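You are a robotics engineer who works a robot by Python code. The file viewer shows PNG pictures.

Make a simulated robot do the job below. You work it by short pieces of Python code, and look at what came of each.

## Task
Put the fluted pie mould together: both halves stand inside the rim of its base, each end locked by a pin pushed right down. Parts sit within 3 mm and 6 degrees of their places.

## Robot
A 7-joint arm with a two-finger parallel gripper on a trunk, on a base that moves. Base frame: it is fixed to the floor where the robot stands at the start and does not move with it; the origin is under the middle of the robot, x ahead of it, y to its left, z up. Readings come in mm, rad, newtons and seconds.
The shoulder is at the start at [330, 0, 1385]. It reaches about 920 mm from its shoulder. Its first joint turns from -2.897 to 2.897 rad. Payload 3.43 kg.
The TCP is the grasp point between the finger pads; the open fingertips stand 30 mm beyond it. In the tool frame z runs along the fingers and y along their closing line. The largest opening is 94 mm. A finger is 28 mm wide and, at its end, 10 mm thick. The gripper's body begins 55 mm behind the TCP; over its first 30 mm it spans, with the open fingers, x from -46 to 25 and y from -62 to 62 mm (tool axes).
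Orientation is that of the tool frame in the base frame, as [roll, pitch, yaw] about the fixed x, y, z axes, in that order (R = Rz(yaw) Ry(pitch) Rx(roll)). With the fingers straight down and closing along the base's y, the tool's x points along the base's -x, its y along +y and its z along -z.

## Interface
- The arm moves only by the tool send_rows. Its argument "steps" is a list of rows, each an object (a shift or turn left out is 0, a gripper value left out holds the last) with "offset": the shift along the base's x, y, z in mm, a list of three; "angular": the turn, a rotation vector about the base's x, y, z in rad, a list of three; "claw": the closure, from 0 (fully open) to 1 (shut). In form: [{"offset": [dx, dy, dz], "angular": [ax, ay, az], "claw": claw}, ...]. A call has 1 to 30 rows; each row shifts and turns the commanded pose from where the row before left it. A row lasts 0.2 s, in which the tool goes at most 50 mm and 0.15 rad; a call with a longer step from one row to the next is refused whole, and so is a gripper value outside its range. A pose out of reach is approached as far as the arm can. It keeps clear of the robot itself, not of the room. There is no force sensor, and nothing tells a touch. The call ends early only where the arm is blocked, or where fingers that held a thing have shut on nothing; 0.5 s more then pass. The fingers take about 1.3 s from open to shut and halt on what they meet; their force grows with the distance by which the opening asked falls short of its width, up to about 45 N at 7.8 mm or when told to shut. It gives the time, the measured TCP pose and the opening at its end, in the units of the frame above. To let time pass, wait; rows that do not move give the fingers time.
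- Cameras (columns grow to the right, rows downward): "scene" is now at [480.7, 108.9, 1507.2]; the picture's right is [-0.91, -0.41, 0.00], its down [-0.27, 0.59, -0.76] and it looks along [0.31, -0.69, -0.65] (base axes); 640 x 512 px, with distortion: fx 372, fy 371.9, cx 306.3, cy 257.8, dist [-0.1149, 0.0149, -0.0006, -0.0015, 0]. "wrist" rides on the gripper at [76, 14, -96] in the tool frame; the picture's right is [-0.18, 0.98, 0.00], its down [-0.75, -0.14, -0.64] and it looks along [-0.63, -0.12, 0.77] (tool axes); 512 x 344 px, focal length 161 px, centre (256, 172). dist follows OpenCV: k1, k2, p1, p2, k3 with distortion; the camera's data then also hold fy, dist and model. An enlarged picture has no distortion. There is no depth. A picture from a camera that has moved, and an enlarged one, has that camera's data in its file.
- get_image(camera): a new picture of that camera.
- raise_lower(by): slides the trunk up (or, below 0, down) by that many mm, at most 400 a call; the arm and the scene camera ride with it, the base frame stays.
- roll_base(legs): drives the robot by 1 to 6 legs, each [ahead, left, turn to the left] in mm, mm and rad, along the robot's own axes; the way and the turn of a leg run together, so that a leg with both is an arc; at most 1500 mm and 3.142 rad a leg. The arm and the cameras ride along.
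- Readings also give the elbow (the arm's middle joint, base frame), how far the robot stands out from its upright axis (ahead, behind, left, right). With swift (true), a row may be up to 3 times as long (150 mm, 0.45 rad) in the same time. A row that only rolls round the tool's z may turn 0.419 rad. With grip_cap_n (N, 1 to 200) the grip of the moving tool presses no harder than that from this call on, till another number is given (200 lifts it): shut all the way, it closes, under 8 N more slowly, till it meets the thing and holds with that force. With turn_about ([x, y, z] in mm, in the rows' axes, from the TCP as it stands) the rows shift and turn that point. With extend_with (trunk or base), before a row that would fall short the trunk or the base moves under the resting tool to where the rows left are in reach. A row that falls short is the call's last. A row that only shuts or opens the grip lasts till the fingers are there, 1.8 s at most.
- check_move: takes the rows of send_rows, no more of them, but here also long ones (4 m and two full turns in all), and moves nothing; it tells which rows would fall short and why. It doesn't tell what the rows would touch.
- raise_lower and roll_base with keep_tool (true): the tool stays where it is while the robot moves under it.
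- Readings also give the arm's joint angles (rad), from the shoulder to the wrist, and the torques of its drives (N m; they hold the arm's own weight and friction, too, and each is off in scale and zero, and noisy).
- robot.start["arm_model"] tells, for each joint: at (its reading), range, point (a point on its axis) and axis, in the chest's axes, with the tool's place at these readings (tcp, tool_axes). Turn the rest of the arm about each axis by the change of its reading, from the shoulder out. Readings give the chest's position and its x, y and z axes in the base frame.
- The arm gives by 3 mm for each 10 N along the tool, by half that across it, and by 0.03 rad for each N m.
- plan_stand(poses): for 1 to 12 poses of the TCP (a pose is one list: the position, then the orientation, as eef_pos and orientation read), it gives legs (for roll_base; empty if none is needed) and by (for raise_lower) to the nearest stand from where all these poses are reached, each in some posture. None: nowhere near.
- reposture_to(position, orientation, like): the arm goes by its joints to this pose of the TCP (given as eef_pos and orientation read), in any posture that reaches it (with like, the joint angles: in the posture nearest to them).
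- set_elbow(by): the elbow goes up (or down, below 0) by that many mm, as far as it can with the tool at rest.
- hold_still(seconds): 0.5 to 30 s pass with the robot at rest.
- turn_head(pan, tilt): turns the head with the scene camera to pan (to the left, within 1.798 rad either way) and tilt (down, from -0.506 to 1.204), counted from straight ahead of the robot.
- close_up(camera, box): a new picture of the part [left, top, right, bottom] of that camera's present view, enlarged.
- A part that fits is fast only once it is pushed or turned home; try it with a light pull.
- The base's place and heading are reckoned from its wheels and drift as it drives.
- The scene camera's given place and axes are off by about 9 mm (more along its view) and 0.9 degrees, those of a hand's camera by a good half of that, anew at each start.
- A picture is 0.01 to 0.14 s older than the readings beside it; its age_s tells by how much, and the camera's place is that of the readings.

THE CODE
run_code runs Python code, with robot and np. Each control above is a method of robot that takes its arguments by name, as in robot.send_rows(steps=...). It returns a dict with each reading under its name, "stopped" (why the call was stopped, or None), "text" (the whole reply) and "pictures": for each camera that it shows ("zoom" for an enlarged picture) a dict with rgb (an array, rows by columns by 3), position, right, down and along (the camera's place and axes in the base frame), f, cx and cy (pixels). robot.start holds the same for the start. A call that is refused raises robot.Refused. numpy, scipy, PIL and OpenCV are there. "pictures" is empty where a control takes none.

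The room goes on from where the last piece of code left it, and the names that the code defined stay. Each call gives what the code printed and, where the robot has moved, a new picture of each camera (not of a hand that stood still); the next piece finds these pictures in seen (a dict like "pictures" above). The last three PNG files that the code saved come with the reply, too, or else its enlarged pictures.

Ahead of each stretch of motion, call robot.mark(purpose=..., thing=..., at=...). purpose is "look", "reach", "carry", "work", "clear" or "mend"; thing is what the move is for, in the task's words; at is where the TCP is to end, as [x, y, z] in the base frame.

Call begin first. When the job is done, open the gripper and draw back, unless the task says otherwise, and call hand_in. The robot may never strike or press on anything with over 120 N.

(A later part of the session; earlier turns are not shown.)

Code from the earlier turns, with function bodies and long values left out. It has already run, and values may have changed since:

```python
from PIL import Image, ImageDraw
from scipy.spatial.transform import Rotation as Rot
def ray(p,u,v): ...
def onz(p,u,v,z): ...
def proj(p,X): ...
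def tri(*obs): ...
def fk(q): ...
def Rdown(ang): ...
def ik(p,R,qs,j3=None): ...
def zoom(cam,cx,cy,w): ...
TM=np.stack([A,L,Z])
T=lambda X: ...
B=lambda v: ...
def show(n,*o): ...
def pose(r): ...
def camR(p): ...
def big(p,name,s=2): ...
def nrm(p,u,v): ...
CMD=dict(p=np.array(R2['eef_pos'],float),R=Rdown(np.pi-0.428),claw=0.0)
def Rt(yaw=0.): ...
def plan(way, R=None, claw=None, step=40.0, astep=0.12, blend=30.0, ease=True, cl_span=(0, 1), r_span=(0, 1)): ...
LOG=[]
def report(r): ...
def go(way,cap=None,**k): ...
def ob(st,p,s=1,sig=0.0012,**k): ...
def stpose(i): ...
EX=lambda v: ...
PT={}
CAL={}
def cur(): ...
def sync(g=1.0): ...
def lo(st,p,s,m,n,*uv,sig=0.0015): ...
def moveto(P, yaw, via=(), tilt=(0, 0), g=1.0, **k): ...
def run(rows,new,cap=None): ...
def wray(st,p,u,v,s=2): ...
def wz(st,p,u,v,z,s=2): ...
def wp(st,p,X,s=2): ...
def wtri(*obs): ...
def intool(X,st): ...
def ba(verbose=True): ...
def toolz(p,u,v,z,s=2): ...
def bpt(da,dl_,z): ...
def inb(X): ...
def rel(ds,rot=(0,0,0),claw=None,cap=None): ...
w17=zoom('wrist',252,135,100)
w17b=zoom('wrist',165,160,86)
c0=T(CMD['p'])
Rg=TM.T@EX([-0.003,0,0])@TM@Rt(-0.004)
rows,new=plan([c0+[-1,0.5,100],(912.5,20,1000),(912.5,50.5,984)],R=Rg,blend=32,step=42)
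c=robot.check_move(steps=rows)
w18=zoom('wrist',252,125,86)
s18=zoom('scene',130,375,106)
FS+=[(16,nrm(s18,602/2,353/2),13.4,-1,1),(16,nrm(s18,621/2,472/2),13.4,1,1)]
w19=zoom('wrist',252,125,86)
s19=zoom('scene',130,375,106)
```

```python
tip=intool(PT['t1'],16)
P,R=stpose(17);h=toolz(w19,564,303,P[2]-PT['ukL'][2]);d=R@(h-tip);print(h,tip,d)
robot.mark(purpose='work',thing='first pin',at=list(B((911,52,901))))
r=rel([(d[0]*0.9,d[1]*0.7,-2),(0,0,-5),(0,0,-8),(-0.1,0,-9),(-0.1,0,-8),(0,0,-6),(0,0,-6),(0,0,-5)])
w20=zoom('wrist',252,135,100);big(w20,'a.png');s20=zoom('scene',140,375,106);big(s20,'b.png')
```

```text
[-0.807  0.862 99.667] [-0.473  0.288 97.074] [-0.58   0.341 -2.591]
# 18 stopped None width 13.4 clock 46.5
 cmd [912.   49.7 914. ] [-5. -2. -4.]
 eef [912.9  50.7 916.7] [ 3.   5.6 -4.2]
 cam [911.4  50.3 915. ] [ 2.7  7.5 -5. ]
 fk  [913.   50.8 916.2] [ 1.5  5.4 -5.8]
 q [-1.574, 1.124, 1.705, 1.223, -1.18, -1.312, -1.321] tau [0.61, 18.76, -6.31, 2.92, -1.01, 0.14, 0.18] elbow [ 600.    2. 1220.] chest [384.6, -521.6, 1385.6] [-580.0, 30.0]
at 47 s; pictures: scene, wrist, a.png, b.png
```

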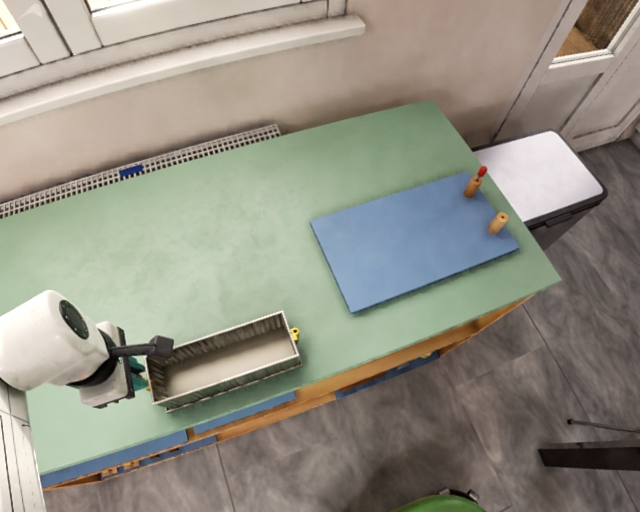

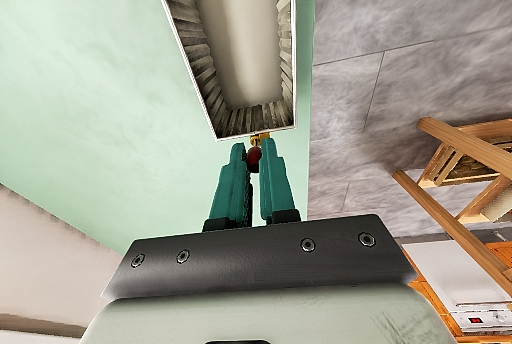

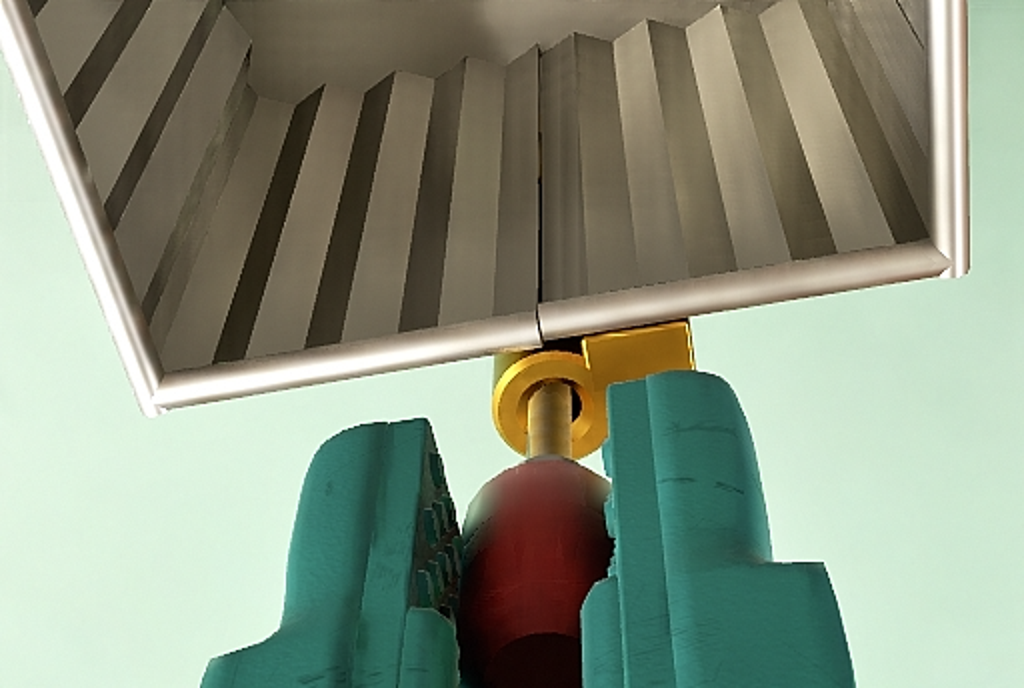

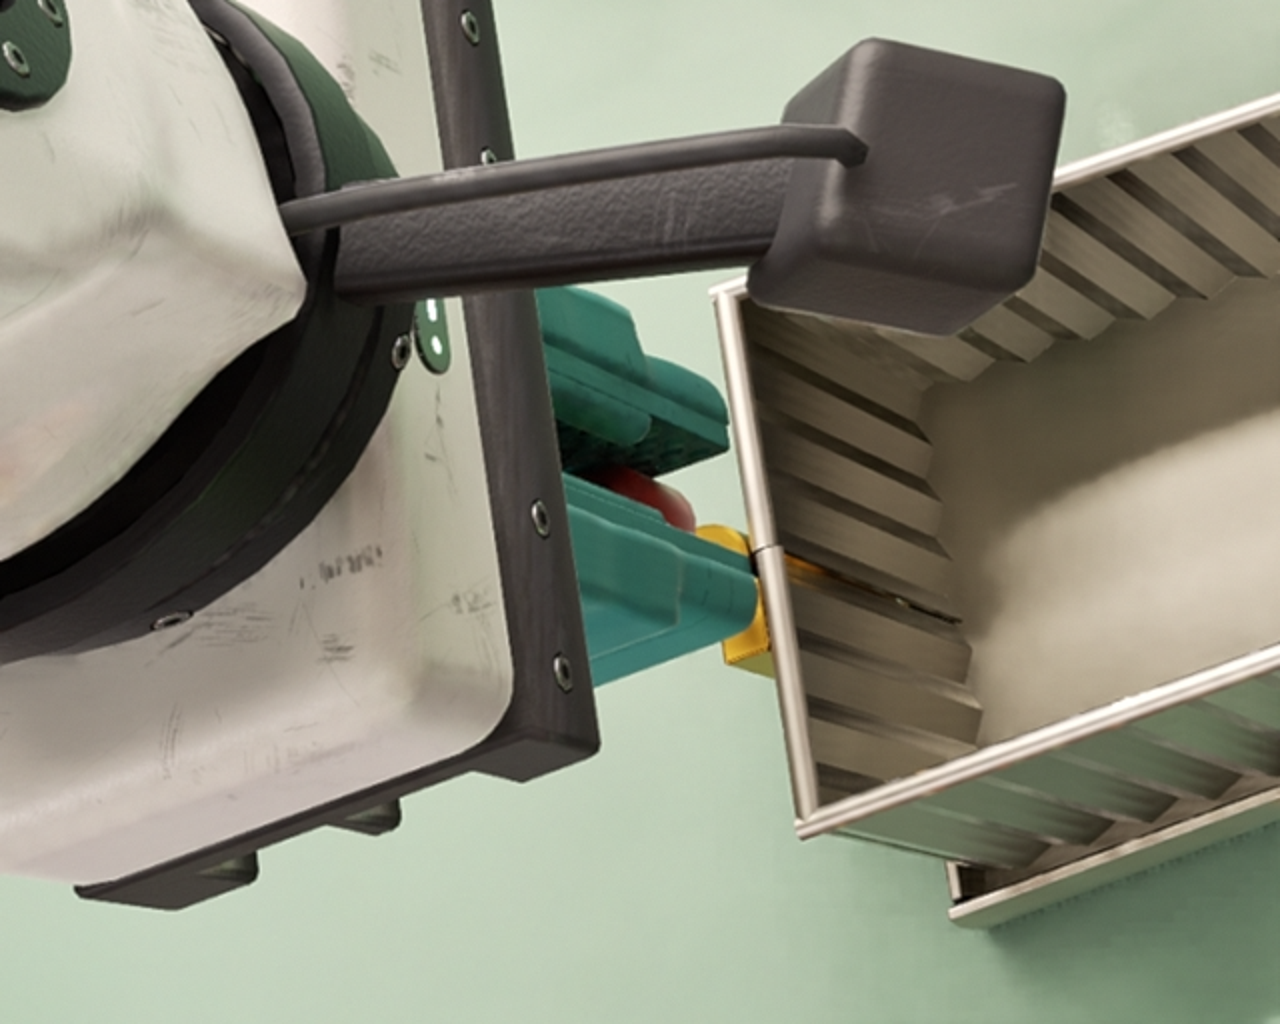

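```python
r=rel([(0.2,0.3,-4),(0,0.1,-5),(0,0,-4),(0,0,-2.5),(0,0,-1.5)])
w21=zoom('wrist',252,135,100);big(w21,'a.png');s21=zoom('scene',140,375,106);big(s21,'b.png',1);s21b=zoom('scene',280,350,106);big(s21b,'c.png')
def jac(q):
    p,R,_=fk(q);J=np.zeros((6,7))
    for i in range(7):
        dq=np.zeros(7);dq[i]=1e-5;a,b,_=fk(q+dq);J[:3,i]=(a-p)/1e-2;J[3:,i]=Rot.from_matrix(b@R.T).as_rotvec()/1e-5
    return J
def force(i,j):
    q=np.array(LOG[i]['r']['joint angles']);dt=np.array(LOG[i]['r']['joint torques'])-np.array(LOG[j]['r']['joint torques'])
    return np.linalg.lstsq(jac(q)[:3].T,dt,rcond=None)[0]
print('push',force(19,18))
```

```text
# 19 stopped None width 13.4 clock 47.8
 cmd [912.2  50.1 897. ] [-5. -2. -4.]
 eef [911.3  52.  900. ] [ 2.   2.6 -7.2]
 cam [910.9  47.8 899.1] [ 2.7  2.4 -6.6]
 fk  [910.6  51.  900.2] [ 0.6  2.9 -6.2]
 q [-1.573, 1.098, 1.709, 1.194, -1.164, -1.288, -1.302] tau [0.14, 17.97, -5.42, 2.89, -0.81, -0.18, 0.22] elbow [ 603.    2. 1214.] chest [384.5, -521.6, 1385.6] [-580.0, 30.0]
push [-1.765 -0.851 -0.94 ]
at 48 s; pictures: scene, wrist, a.png, b.png, c.png
```

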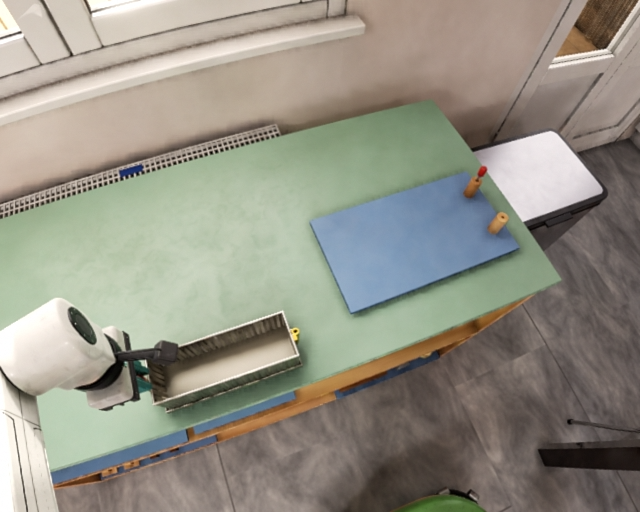

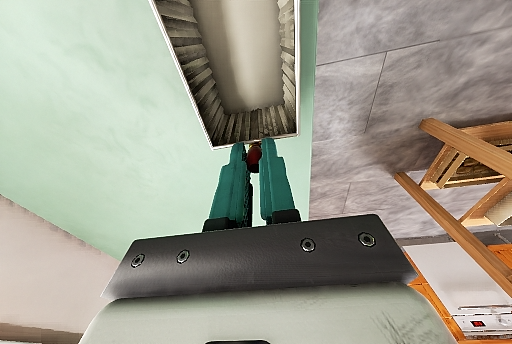

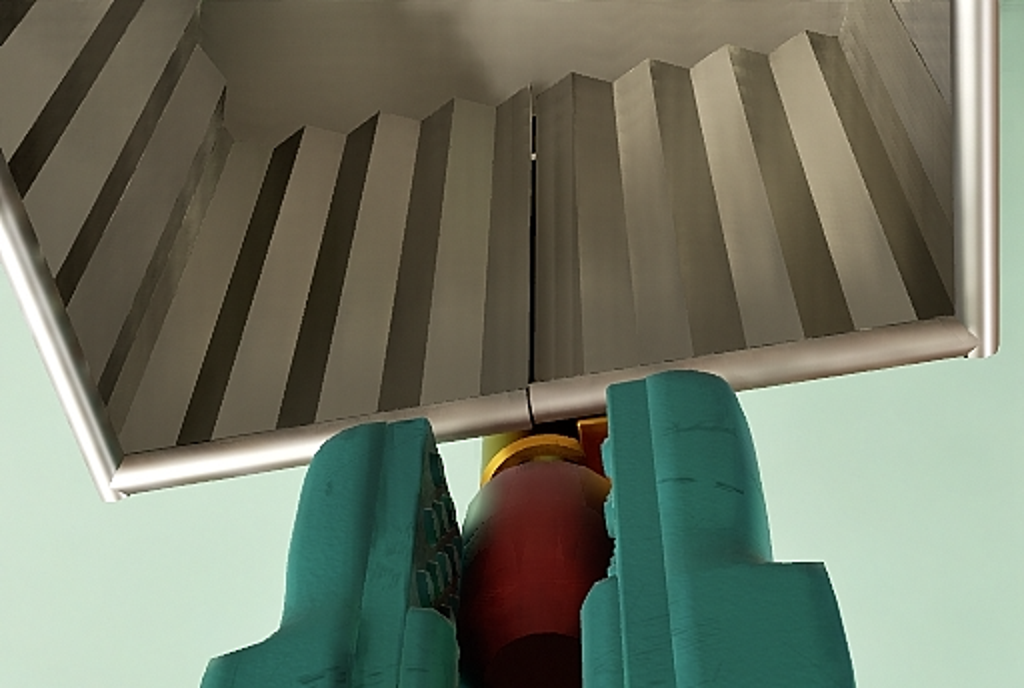

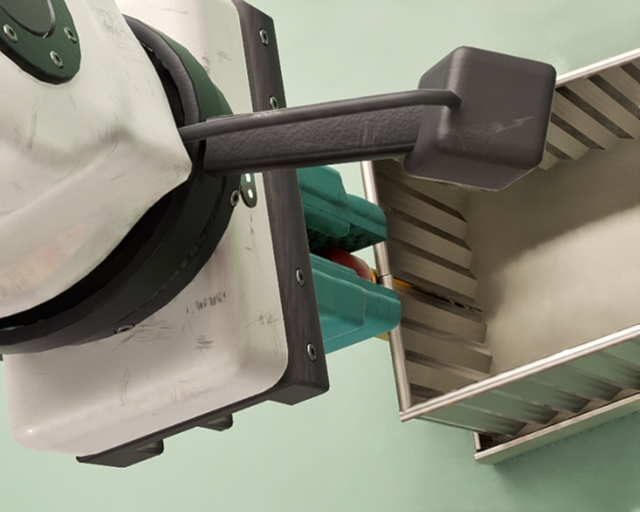

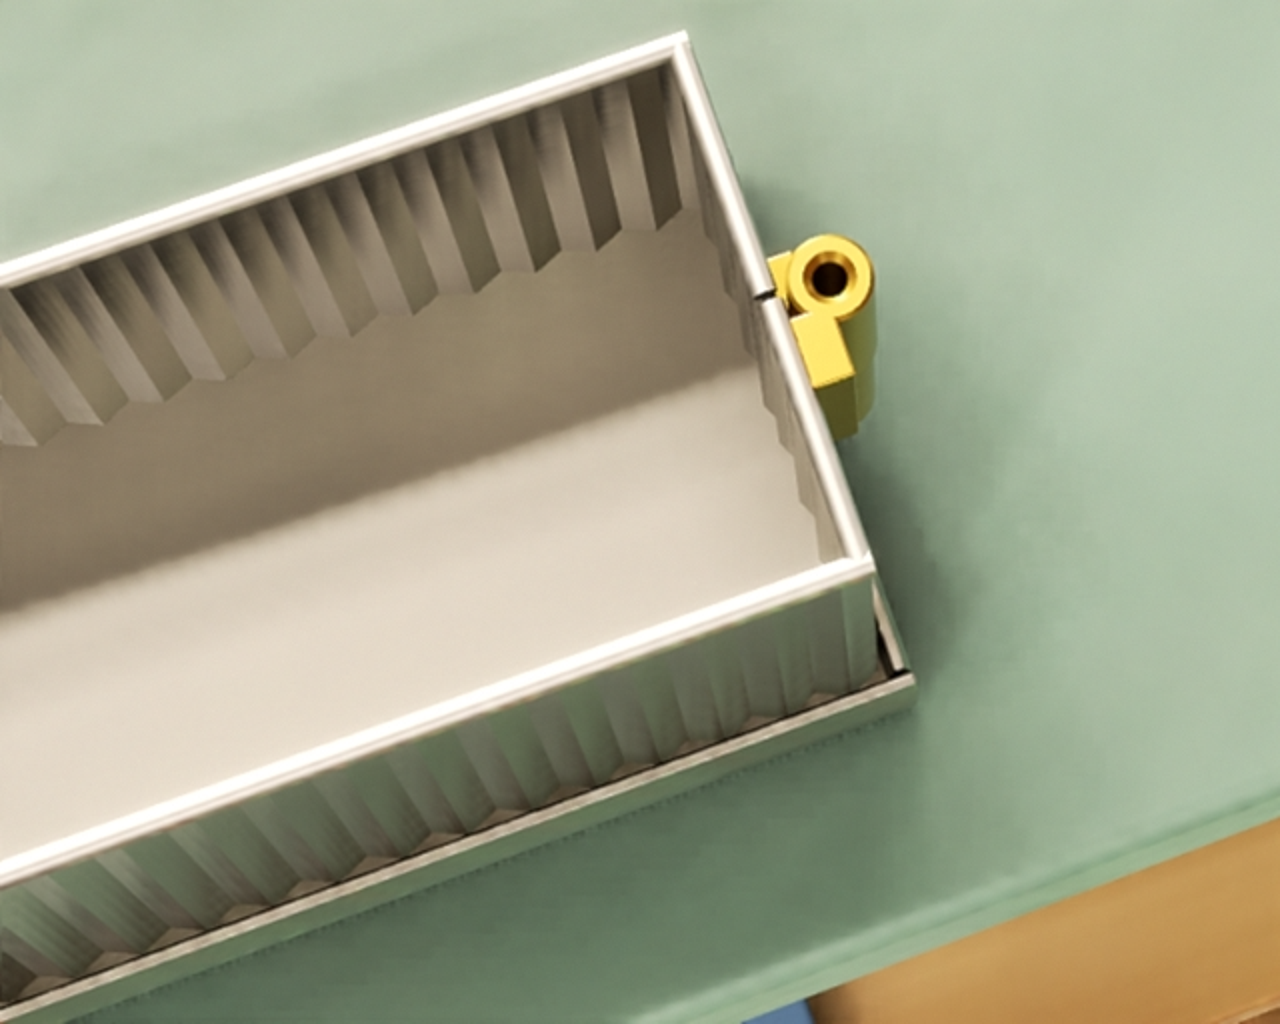

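```python
r=rel([(0,0.2,-1.6),(0,0.1,-1.4)])
w22=zoom('wrist',252,135,100);big(w22,'a.png');s22b=zoom('scene',280,350,106);big(s22b,'c.png',1)
print('push',force(20,18))
im=Image.fromarray(w17b['rgb']).resize((1024,688),Image.BICUBIC);dr=ImageDraw.Draw(im)
top=wz(15,w17b,223,658,884.7);hc=wz(15,w17b,484,326,844.5)
def circ(dr,st,p,c,rad,col,s=2):
    t=np.linspace(0,2*np.pi,50);X=np.array(c)+rad*np.stack([np.cos(t),np.sin(t),0*t],1);dr.line([tuple(x) for x in wp(st,p,X,s)],fill=col)
for z,rad,col in ((884.7,4.9,'blue'),(856.5,4.5,'yellow'),(854.5,4.5,'lime'),(858.5,4.5,'cyan')):
    circ(dr,15,w17b,hc+(top-hc)*(z-hc[2])/(top[2]-hc[2]),rad,col)
im.crop((200,200,650,550)).resize((1125,875),Image.BICUBIC).save('b.png');print(top,hc)
```

```text
# 20 stopped None width 13.4 clock 48.4
 cmd [912.2  50.4 894. ] [-5. -2. -4.]
 eef [911.7  52.1 899.9] [ 2.   2.6 -7.2]
 cam [911.4  47.9 899. ] [ 1.4  2.1 -6.8]
 fk  [911.8  51.8 901.3] [-0.7  0.6 -4.3]
 q [-1.571, 1.098, 1.705, 1.19, -1.166, -1.288, -1.3] tau [0.57, 15.51, -3.69, 1.31, -0.31, 0.15, 0.25] elbow [ 603.   -2. 1211.] chest [384.3, -521.7, 1385.8] [-580.0, 30.0]
push [ 0.501  0.987 -9.619]
[1081.706 -683.878  884.7  ] [1080.01  -684.552  844.5  ]
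at 48 s; pictures: scene, wrist, a.png, c.png, b.png
```

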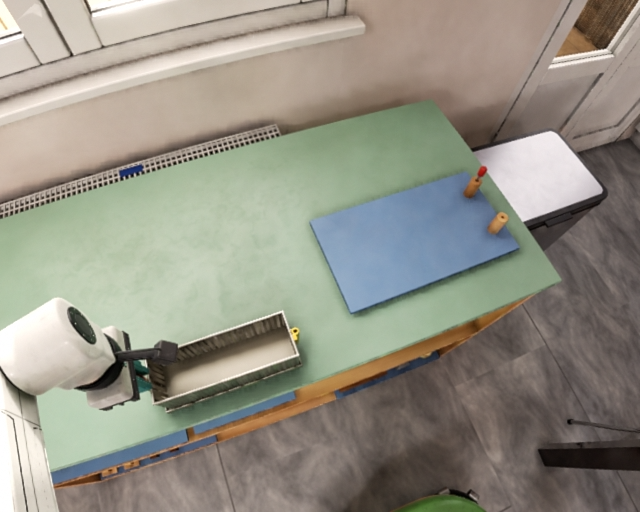

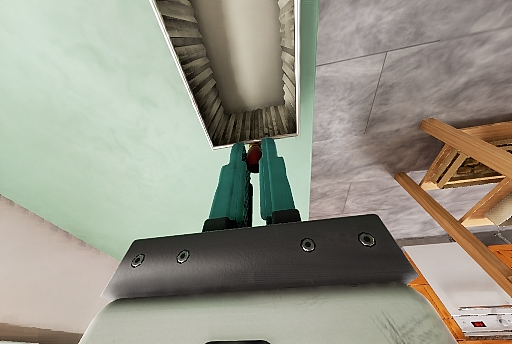

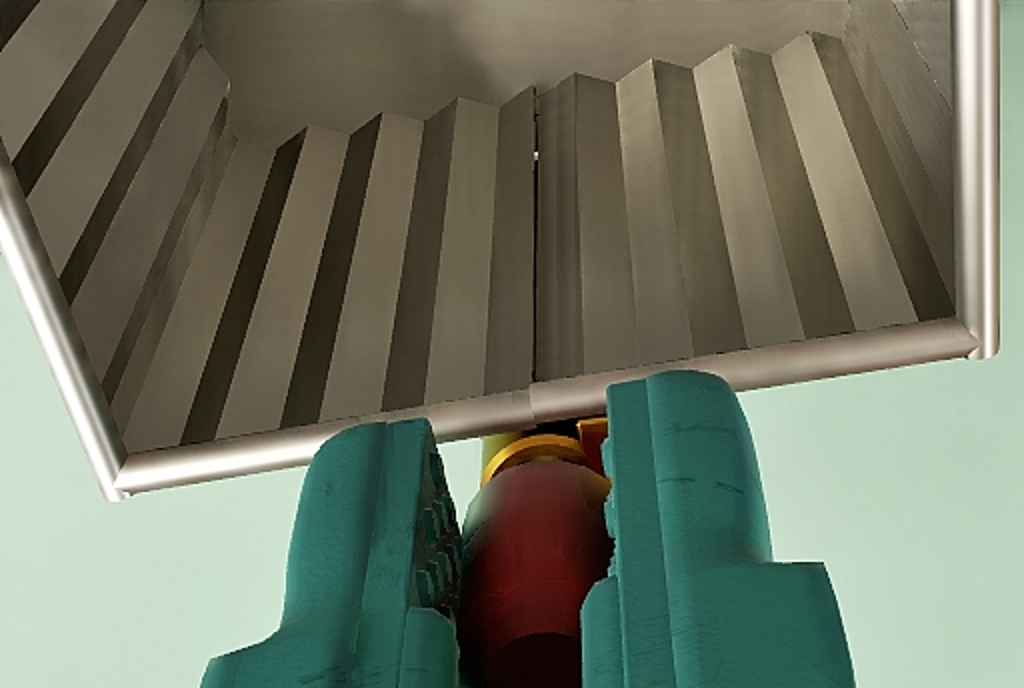

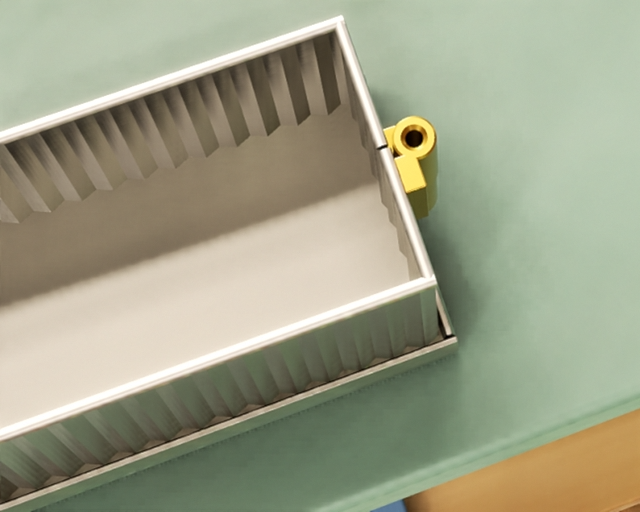

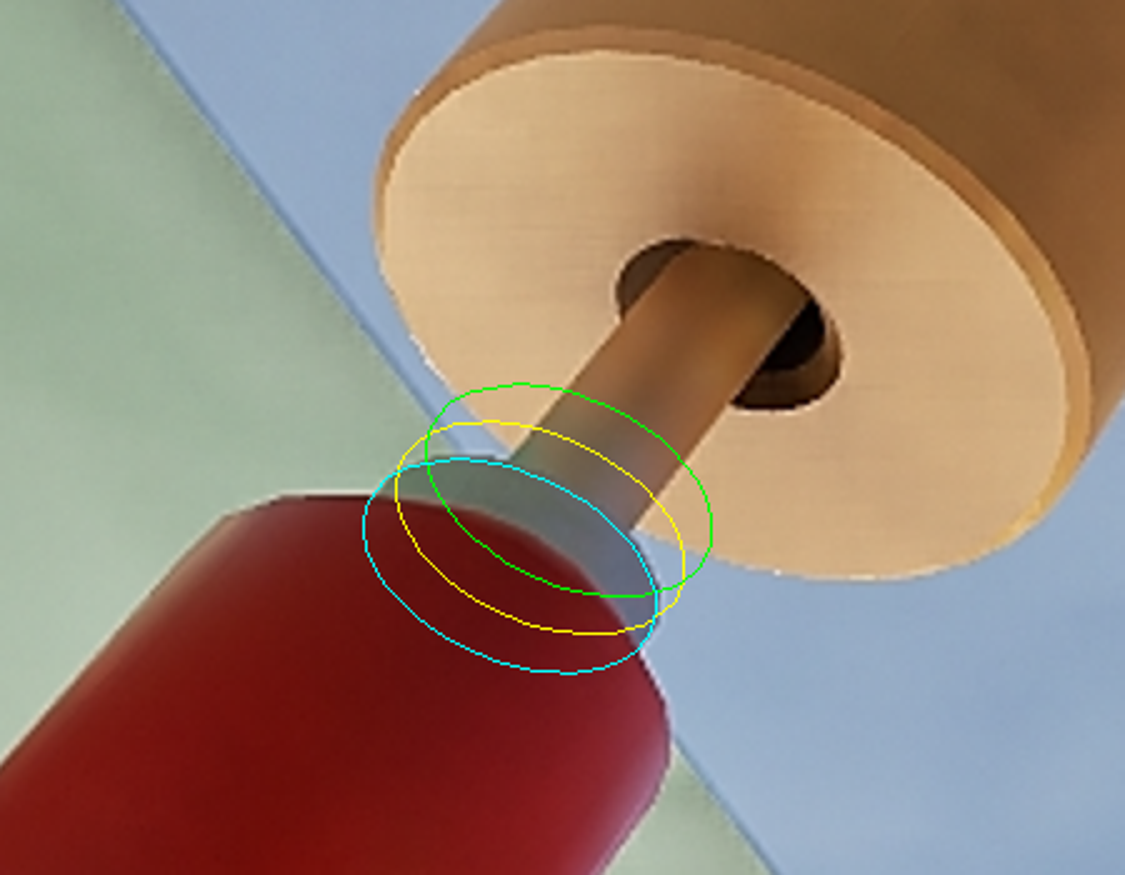

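```python
r=rel([(0,0,3.5),(0,0,3.0)])
w23=zoom('wrist',252,135,100);big(w23,'a.png');s23=zoom('scene',140,375,106);big(s23,'b.png',1)
print('pull',force(21,18))
```

```text
# 21 stopped None width 13.4 clock 49.3
 cmd [912.2  50.4 900.5] [-5. -2. -4.]
 eef [910.7  51.1 901. ] [ 0.   2.6 -7.2]
 cam [910.9  51.1 902. ] [-0.8  2.9 -4.9]
 fk  [911.5  52.4 902.5] [-1.9  3.1 -5.9]
 q [-1.571, 1.1, 1.703, 1.19, -1.168, -1.293, -1.297] tau [-0.21, 19.57, -5.99, 3.3, -0.76, -0.11, 0.14] elbow [ 600.   -2. 1210.] chest [384.6, -521.6, 1385.5] [-580.0, 30.0]
pull [-2.413 -0.502  2.265]
at 49 s; pictures: scene, wrist, a.png, b.png
```

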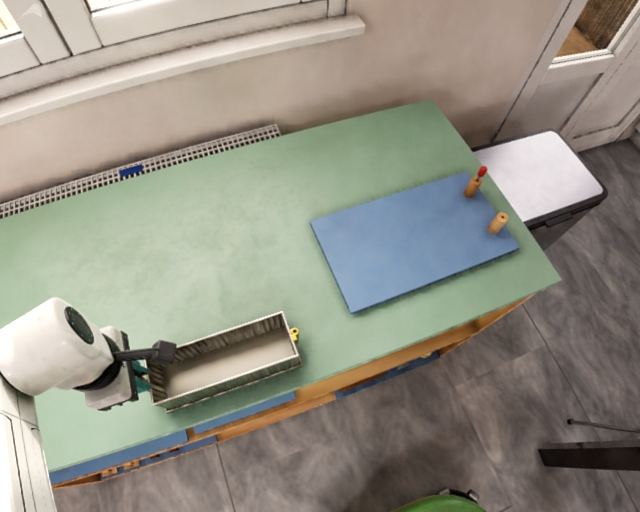

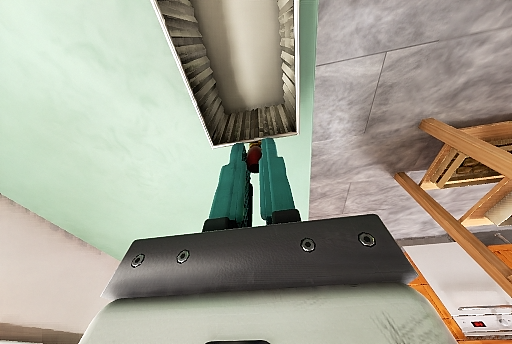

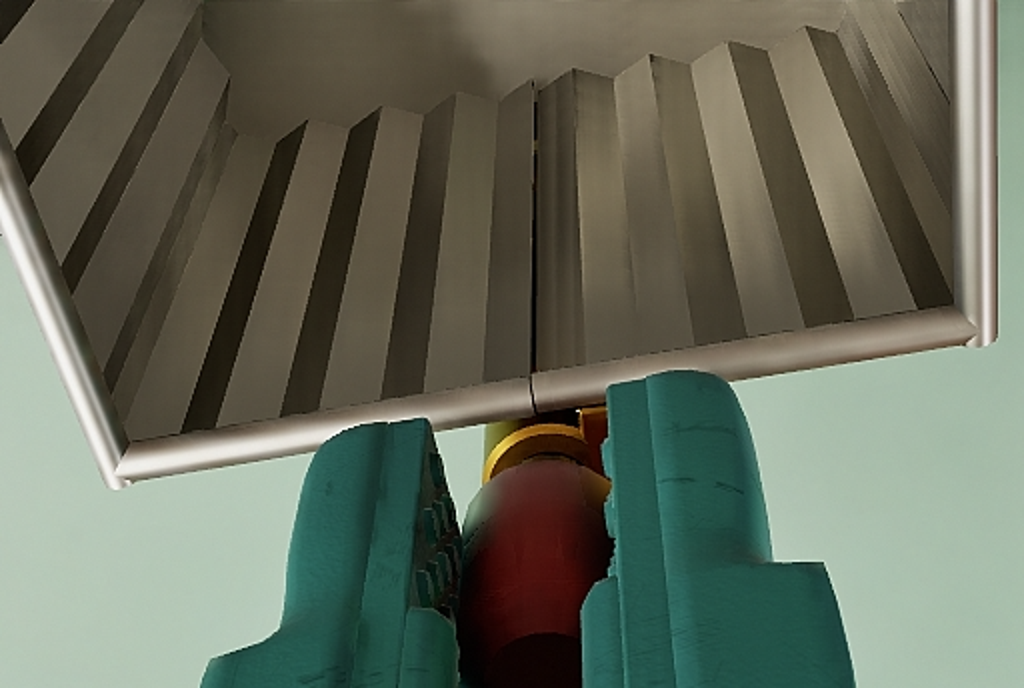

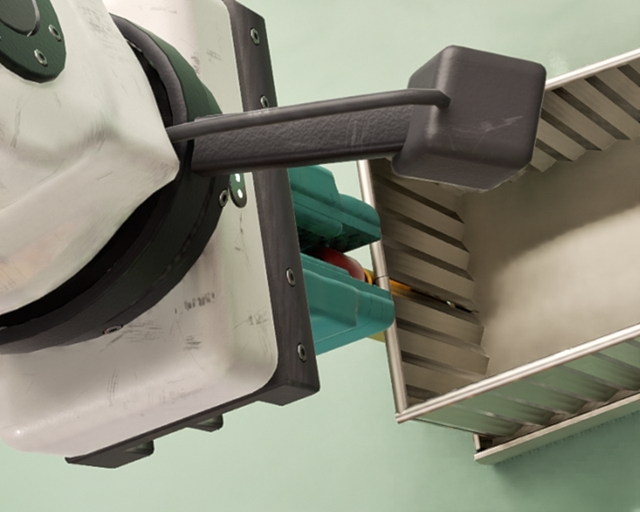

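```python
def depth(p,a,b,wd):
    from scipy.optimize import brentq
    return brentq(lambda z:np.linalg.norm(toolz(p,*a,z)-toolz(p,*b,z))-wd,0,200)
z16=intool(PT['ukL'],16)[2]+1.5;wd=np.linalg.norm(toolz(w18,206,191,z16)-toolz(w18,903,66,z16));print('width',wd)
for n,p,a,b in (('mouth',w19,(184,283),(935,152)),('mid',w20,(156,394),(953,257)),('pressed',w22,(116,479),(980,337)),('pulled',w23,(118,469),(978,327))):
    print(n,'knuckle top in tool',depth(p,a,b,wd)-1.5)
print([ (stpose(i)[0][2]-PT['ukL'][2]).round(1) for i in (17,18,19,20,21)])
print('collar bottom in tool',CAL['TP'][15][0][2]-858.3)
# collar's near edge against the knuckle's near edge
for z in (33,34,35): print(z,'collar edge',toolz(w23,548,456,z),'knuckle edge',toolz(w22,548,436,z))
print('knuckle radius',np.linalg.norm(toolz(w19,506,303,100)-toolz(w19,623,303,100))/2)
```

```text
width 77.00014552014085
mouth knuckle top in tool 99.72708598632885
mid knuckle top in tool 50.03867809257478
pressed knuckle top in tool 34.31357364362285
pulled knuckle top in tool 35.46868209082114
[np.float64(99.7), np.float64(50.2), np.float64(34.0), np.float64(34.2), np.float64(36.1)]
collar bottom in tool 33.77564078749788
33 collar edge [ 4.696  0.813 33.   ] knuckle edge [ 6.655  1.192 33.   ]
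34 collar edge [ 4.108  0.701 34.   ] knuckle edge [ 6.082  1.083 34.   ]
35 collar edge [ 3.519  0.588 35.   ] knuckle edge [ 5.51   0.973 35.   ]
knuckle radius 6.043757028709442
at 49 s; pictures: none, as the robot has not moved
```

```python
r=rel([(0,0,-3.5),(0,0,-3.5),(0,0,-2.5)])
w24=zoom('wrist',252,135,100);big(w24,'a.png');s24=zoom('scene',280,350,106);big(s24,'b.png',1)
print('push',force(22,18))
```

```text
# 22 stopped None width 13.4 clock 50.1
 cmd [912.2  50.4 891. ] [-5. -2. -4.]
 eef [912.7  52.7 899.5] [-3.   5.6 -6.2]
 cam [911.1  51.2 899.1] [-4.6  8.4 -5.6]
 fk  [912.9  52.4 900. ] [-5.7  6.4 -4.6]
 q [-1.562, 1.094, 1.698, 1.173, -1.168, -1.293, -1.29] tau [-0.3, 12.93, -1.82, 0.35, 0.61, 0.77, 0.25] elbow [ 605.   -2. 1212.] chest [382.4, -521.1, 1386.0] [-580.0, 30.0]
push [  0.888   2.501 -17.417]
at 50 s; pictures: scene, wrist, a.png, b.png
```

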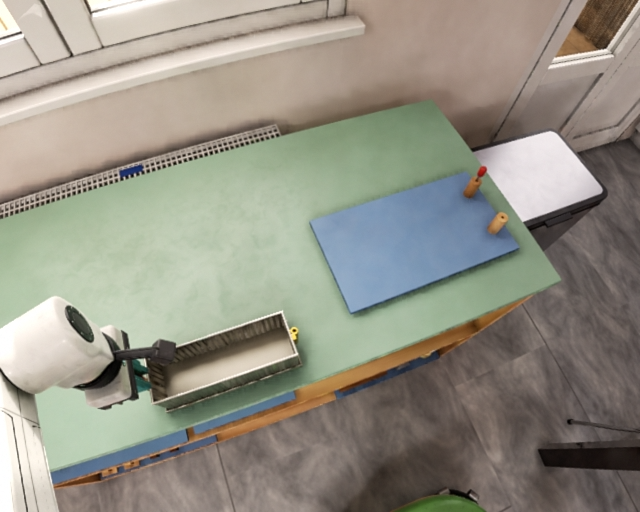

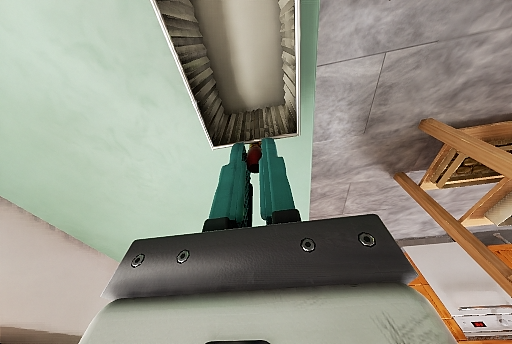

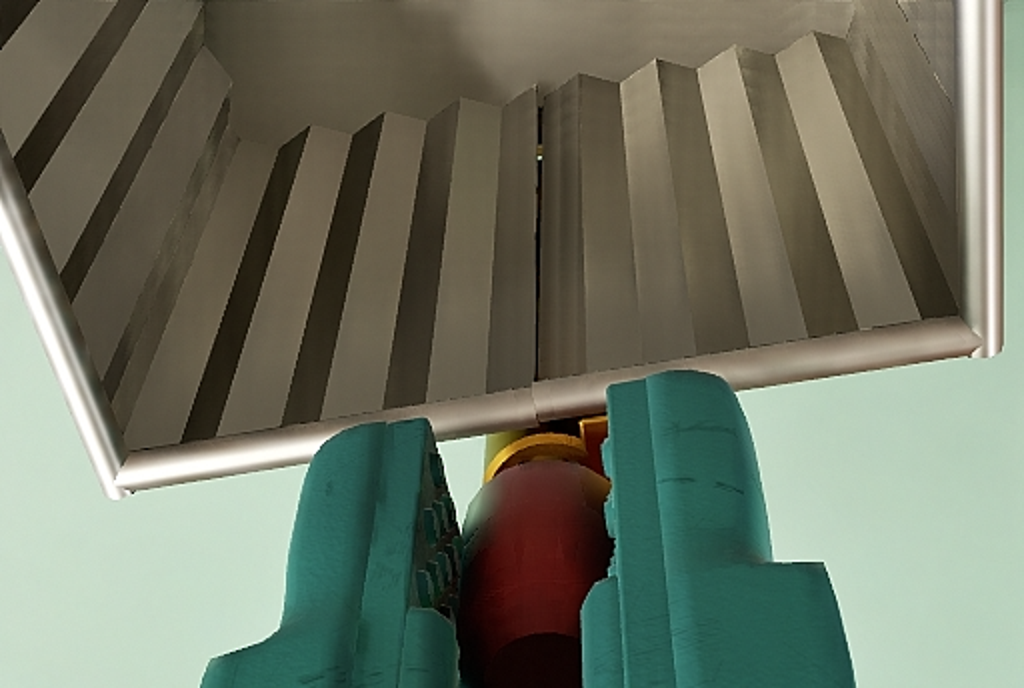

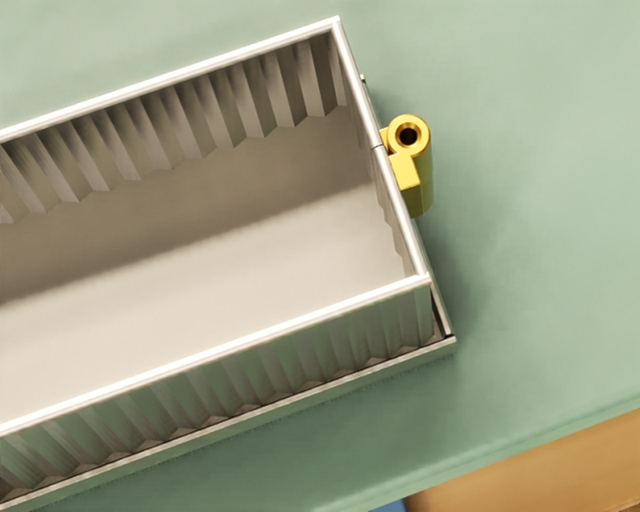

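```python
robot.mark(purpose='clear',thing='first pin',at=list(B((912,52,950))))
r=robot.send_rows(steps=[dict(offset=[0,0,3.5]),dict(offset=[0,0,2.6]),dict(claw=0.66)]);CMD['claw']=0.66;CMD['p']=CMD['p']+[0,0,6.1]
c0=T(CMD['p'])
robot.mark(purpose='reach',thing='second pin',at=list(B((1080,-684,892))))
Rg=TM.T@EX([-0.003,-0.002,0])@TM@Rt(0.0)
rows,new=plan([c0+[0,0,65],(1083,-685,960),(1084.3,-685.5,925)],R=Rg,blend=28,step=42)
c=robot.check_move(steps=rows+[dict(offset=[0,0,-35])]);print(len(rows),c['text'])
assert 'every row' in c['text']
r=run(rows,new)
w25=zoom('wrist',250,140,100);big(w25,'a.png');s25a=zoom('scene',280,350,106);big(s25a,'b.png');s25b=zoom('scene',165,385,106);big(s25b,'c.png')
```

```text
22 every row is in reach
# 23 stopped None width 32.3 clock 56.0
 cmd [1084.3 -685.5  925. ] [-3. -2.  0.]
 eef [1086.6 -688.   926.4] [ 2.   0.6 -6.2]
 cam [1085.4 -688.2  926.7] [-0.6  2.5 -3.5]
 fk  [1085.5 -687.   927.9] [ 0.1 -0.5 -6.2]
 q [0.246, 1.105, 1.197, 0.489, -1.03, -1.325, -2.302] tau [-0.24, 23.37, -2.34, 4.13, -0.86, -0.03, 0.16] elbow [ 872. -452. 1234.] chest [383.1, -521.2, 1385.8] [-580.0, 30.0]
at 56 s; pictures: scene, wrist, a.png, b.png, c.png
```

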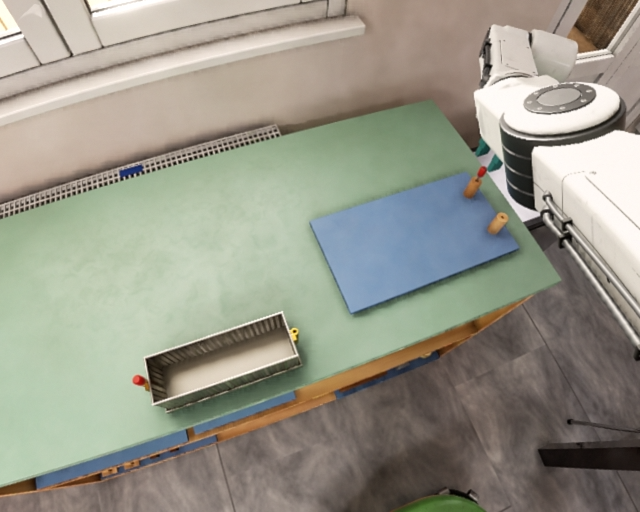

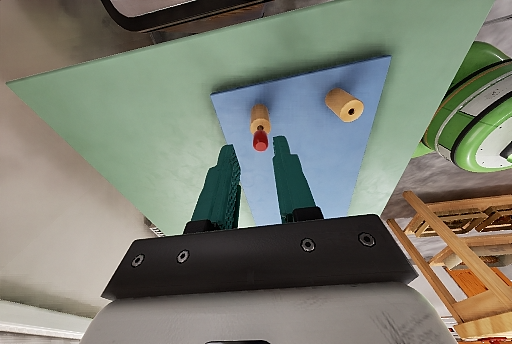

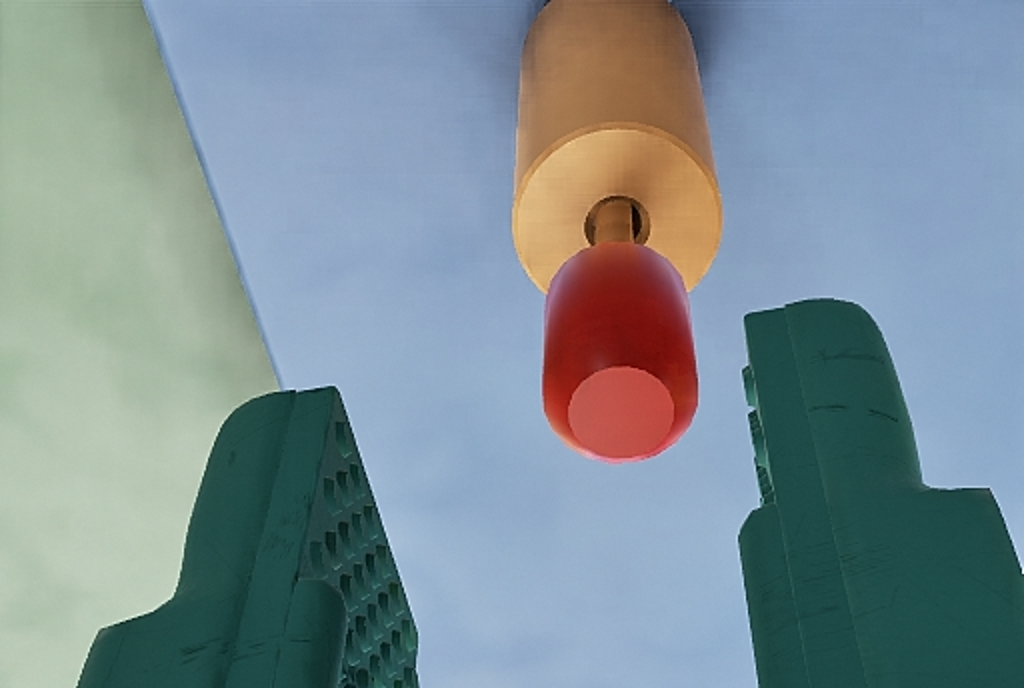

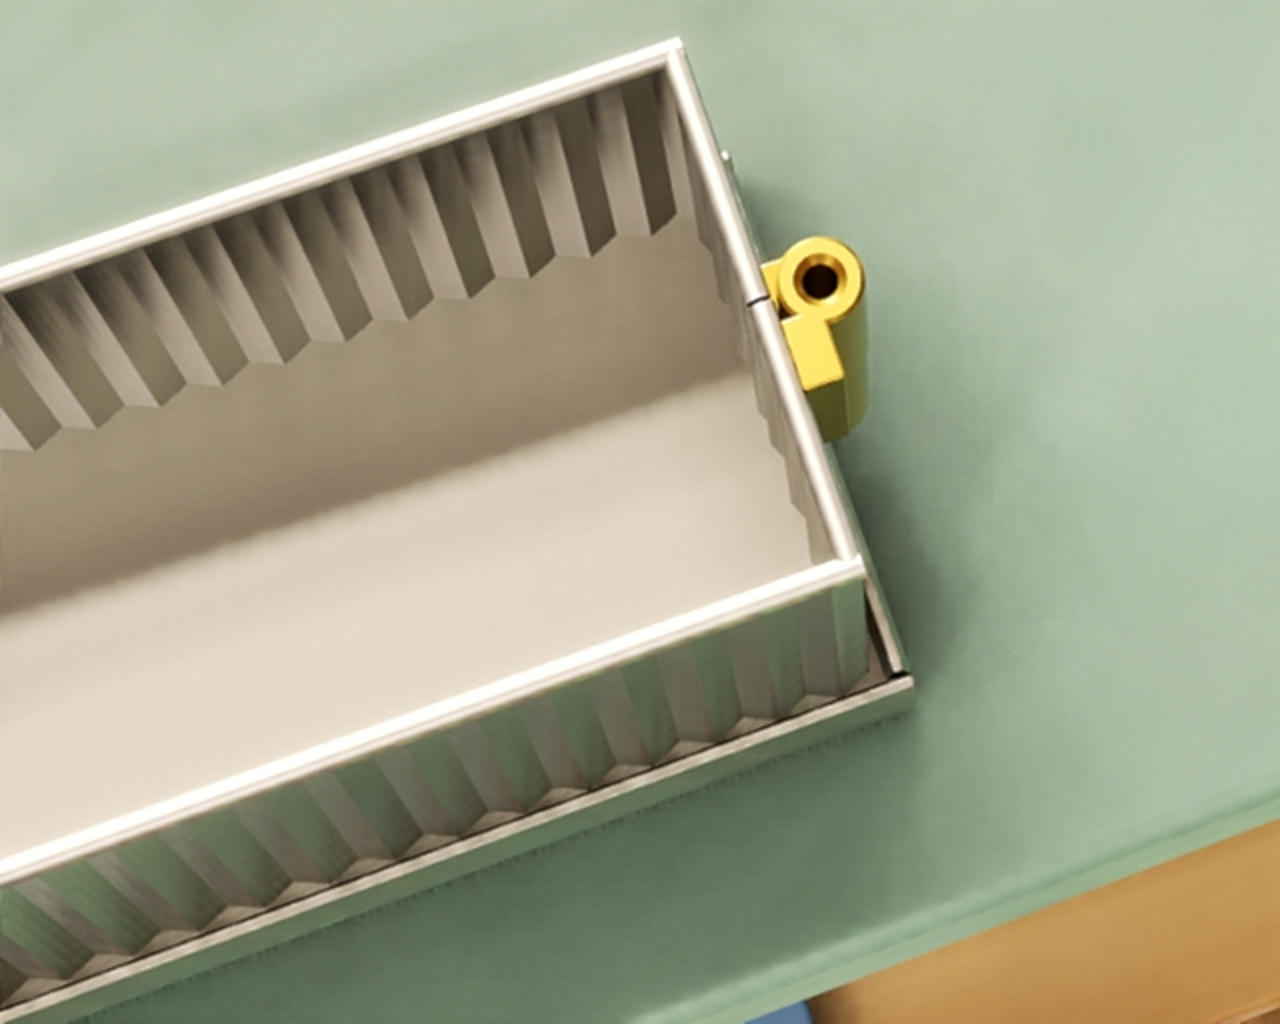

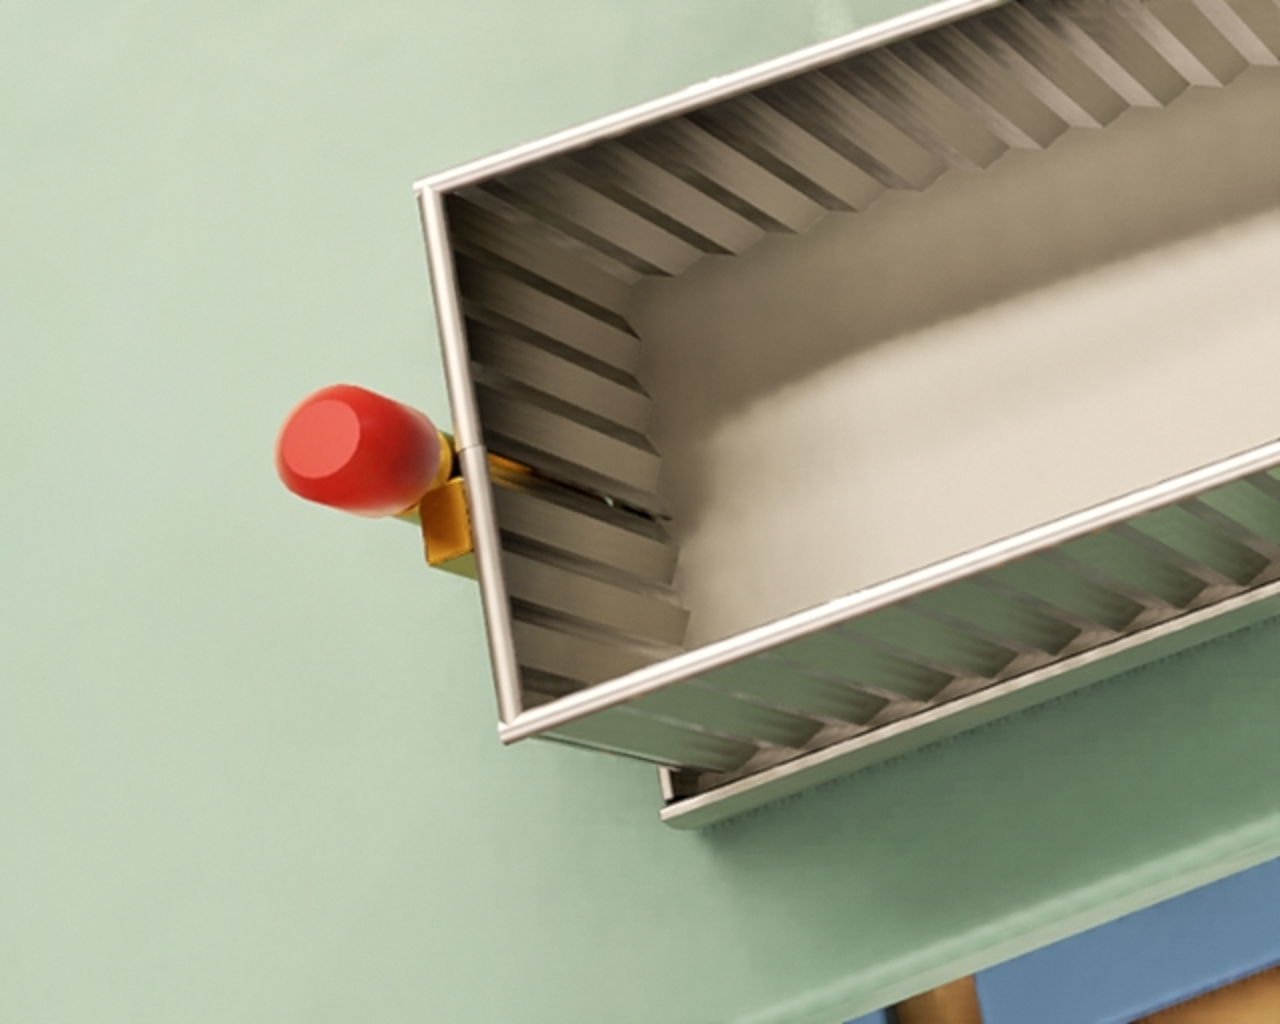

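```python
P,R=stpose(23)
h=P+R@toolz(w25,617,226,P[2]-844.4);t_=P+R@toolz(w25,621,414,P[2]-884.7);print(P,h,t_)
tg=np.r_[(h[:2]*0.65+t_[:2]*0.35),892]
rows,new=moveto(tg,-0.005,via=[tg+[0,0,20]],blend=10,tilt=(0.001,0.0),step=18,g=0.8)
c=robot.check_move(steps=rows);print(c['text'])
assert 'every row' in c['text']
r=run(rows,new)
w26=zoom('wrist',252,145,100);big(w26,'a.png');s26=zoom('scene',480,180,106);big(s26,'b.png')
```

```text
[1085.832 -687.725  926.88 ] [1080.687 -685.143  844.406] [1081.335 -685.114  884.705]
every row is in reach
# 24 stopped None width 32.3 clock 57.3
 cmd [1079.7 -683.4  890.5] [-1.8 -2.3 -0.8]
 eef [1080.9 -684.1  891.4] [-0.  -0.6 -6.2]
 cam [1081.  -683.4  891.6] [ 2.1  0.4 -3.7]
 fk  [1080.2 -682.5  891.7] [ 0.9 -2.  -5.4]
 q [0.295, 1.07, 1.166, 0.375, -1.016, -1.244, -2.248] tau [0.38, 23.81, -2.08, 3.35, -1.01, -0.05, 0.24] elbow [ 865. -464. 1218.] chest [383.1, -521.2, 1385.8] [-580.0, 30.0]
at 57 s; pictures: scene, wrist, a.png, b.png
```

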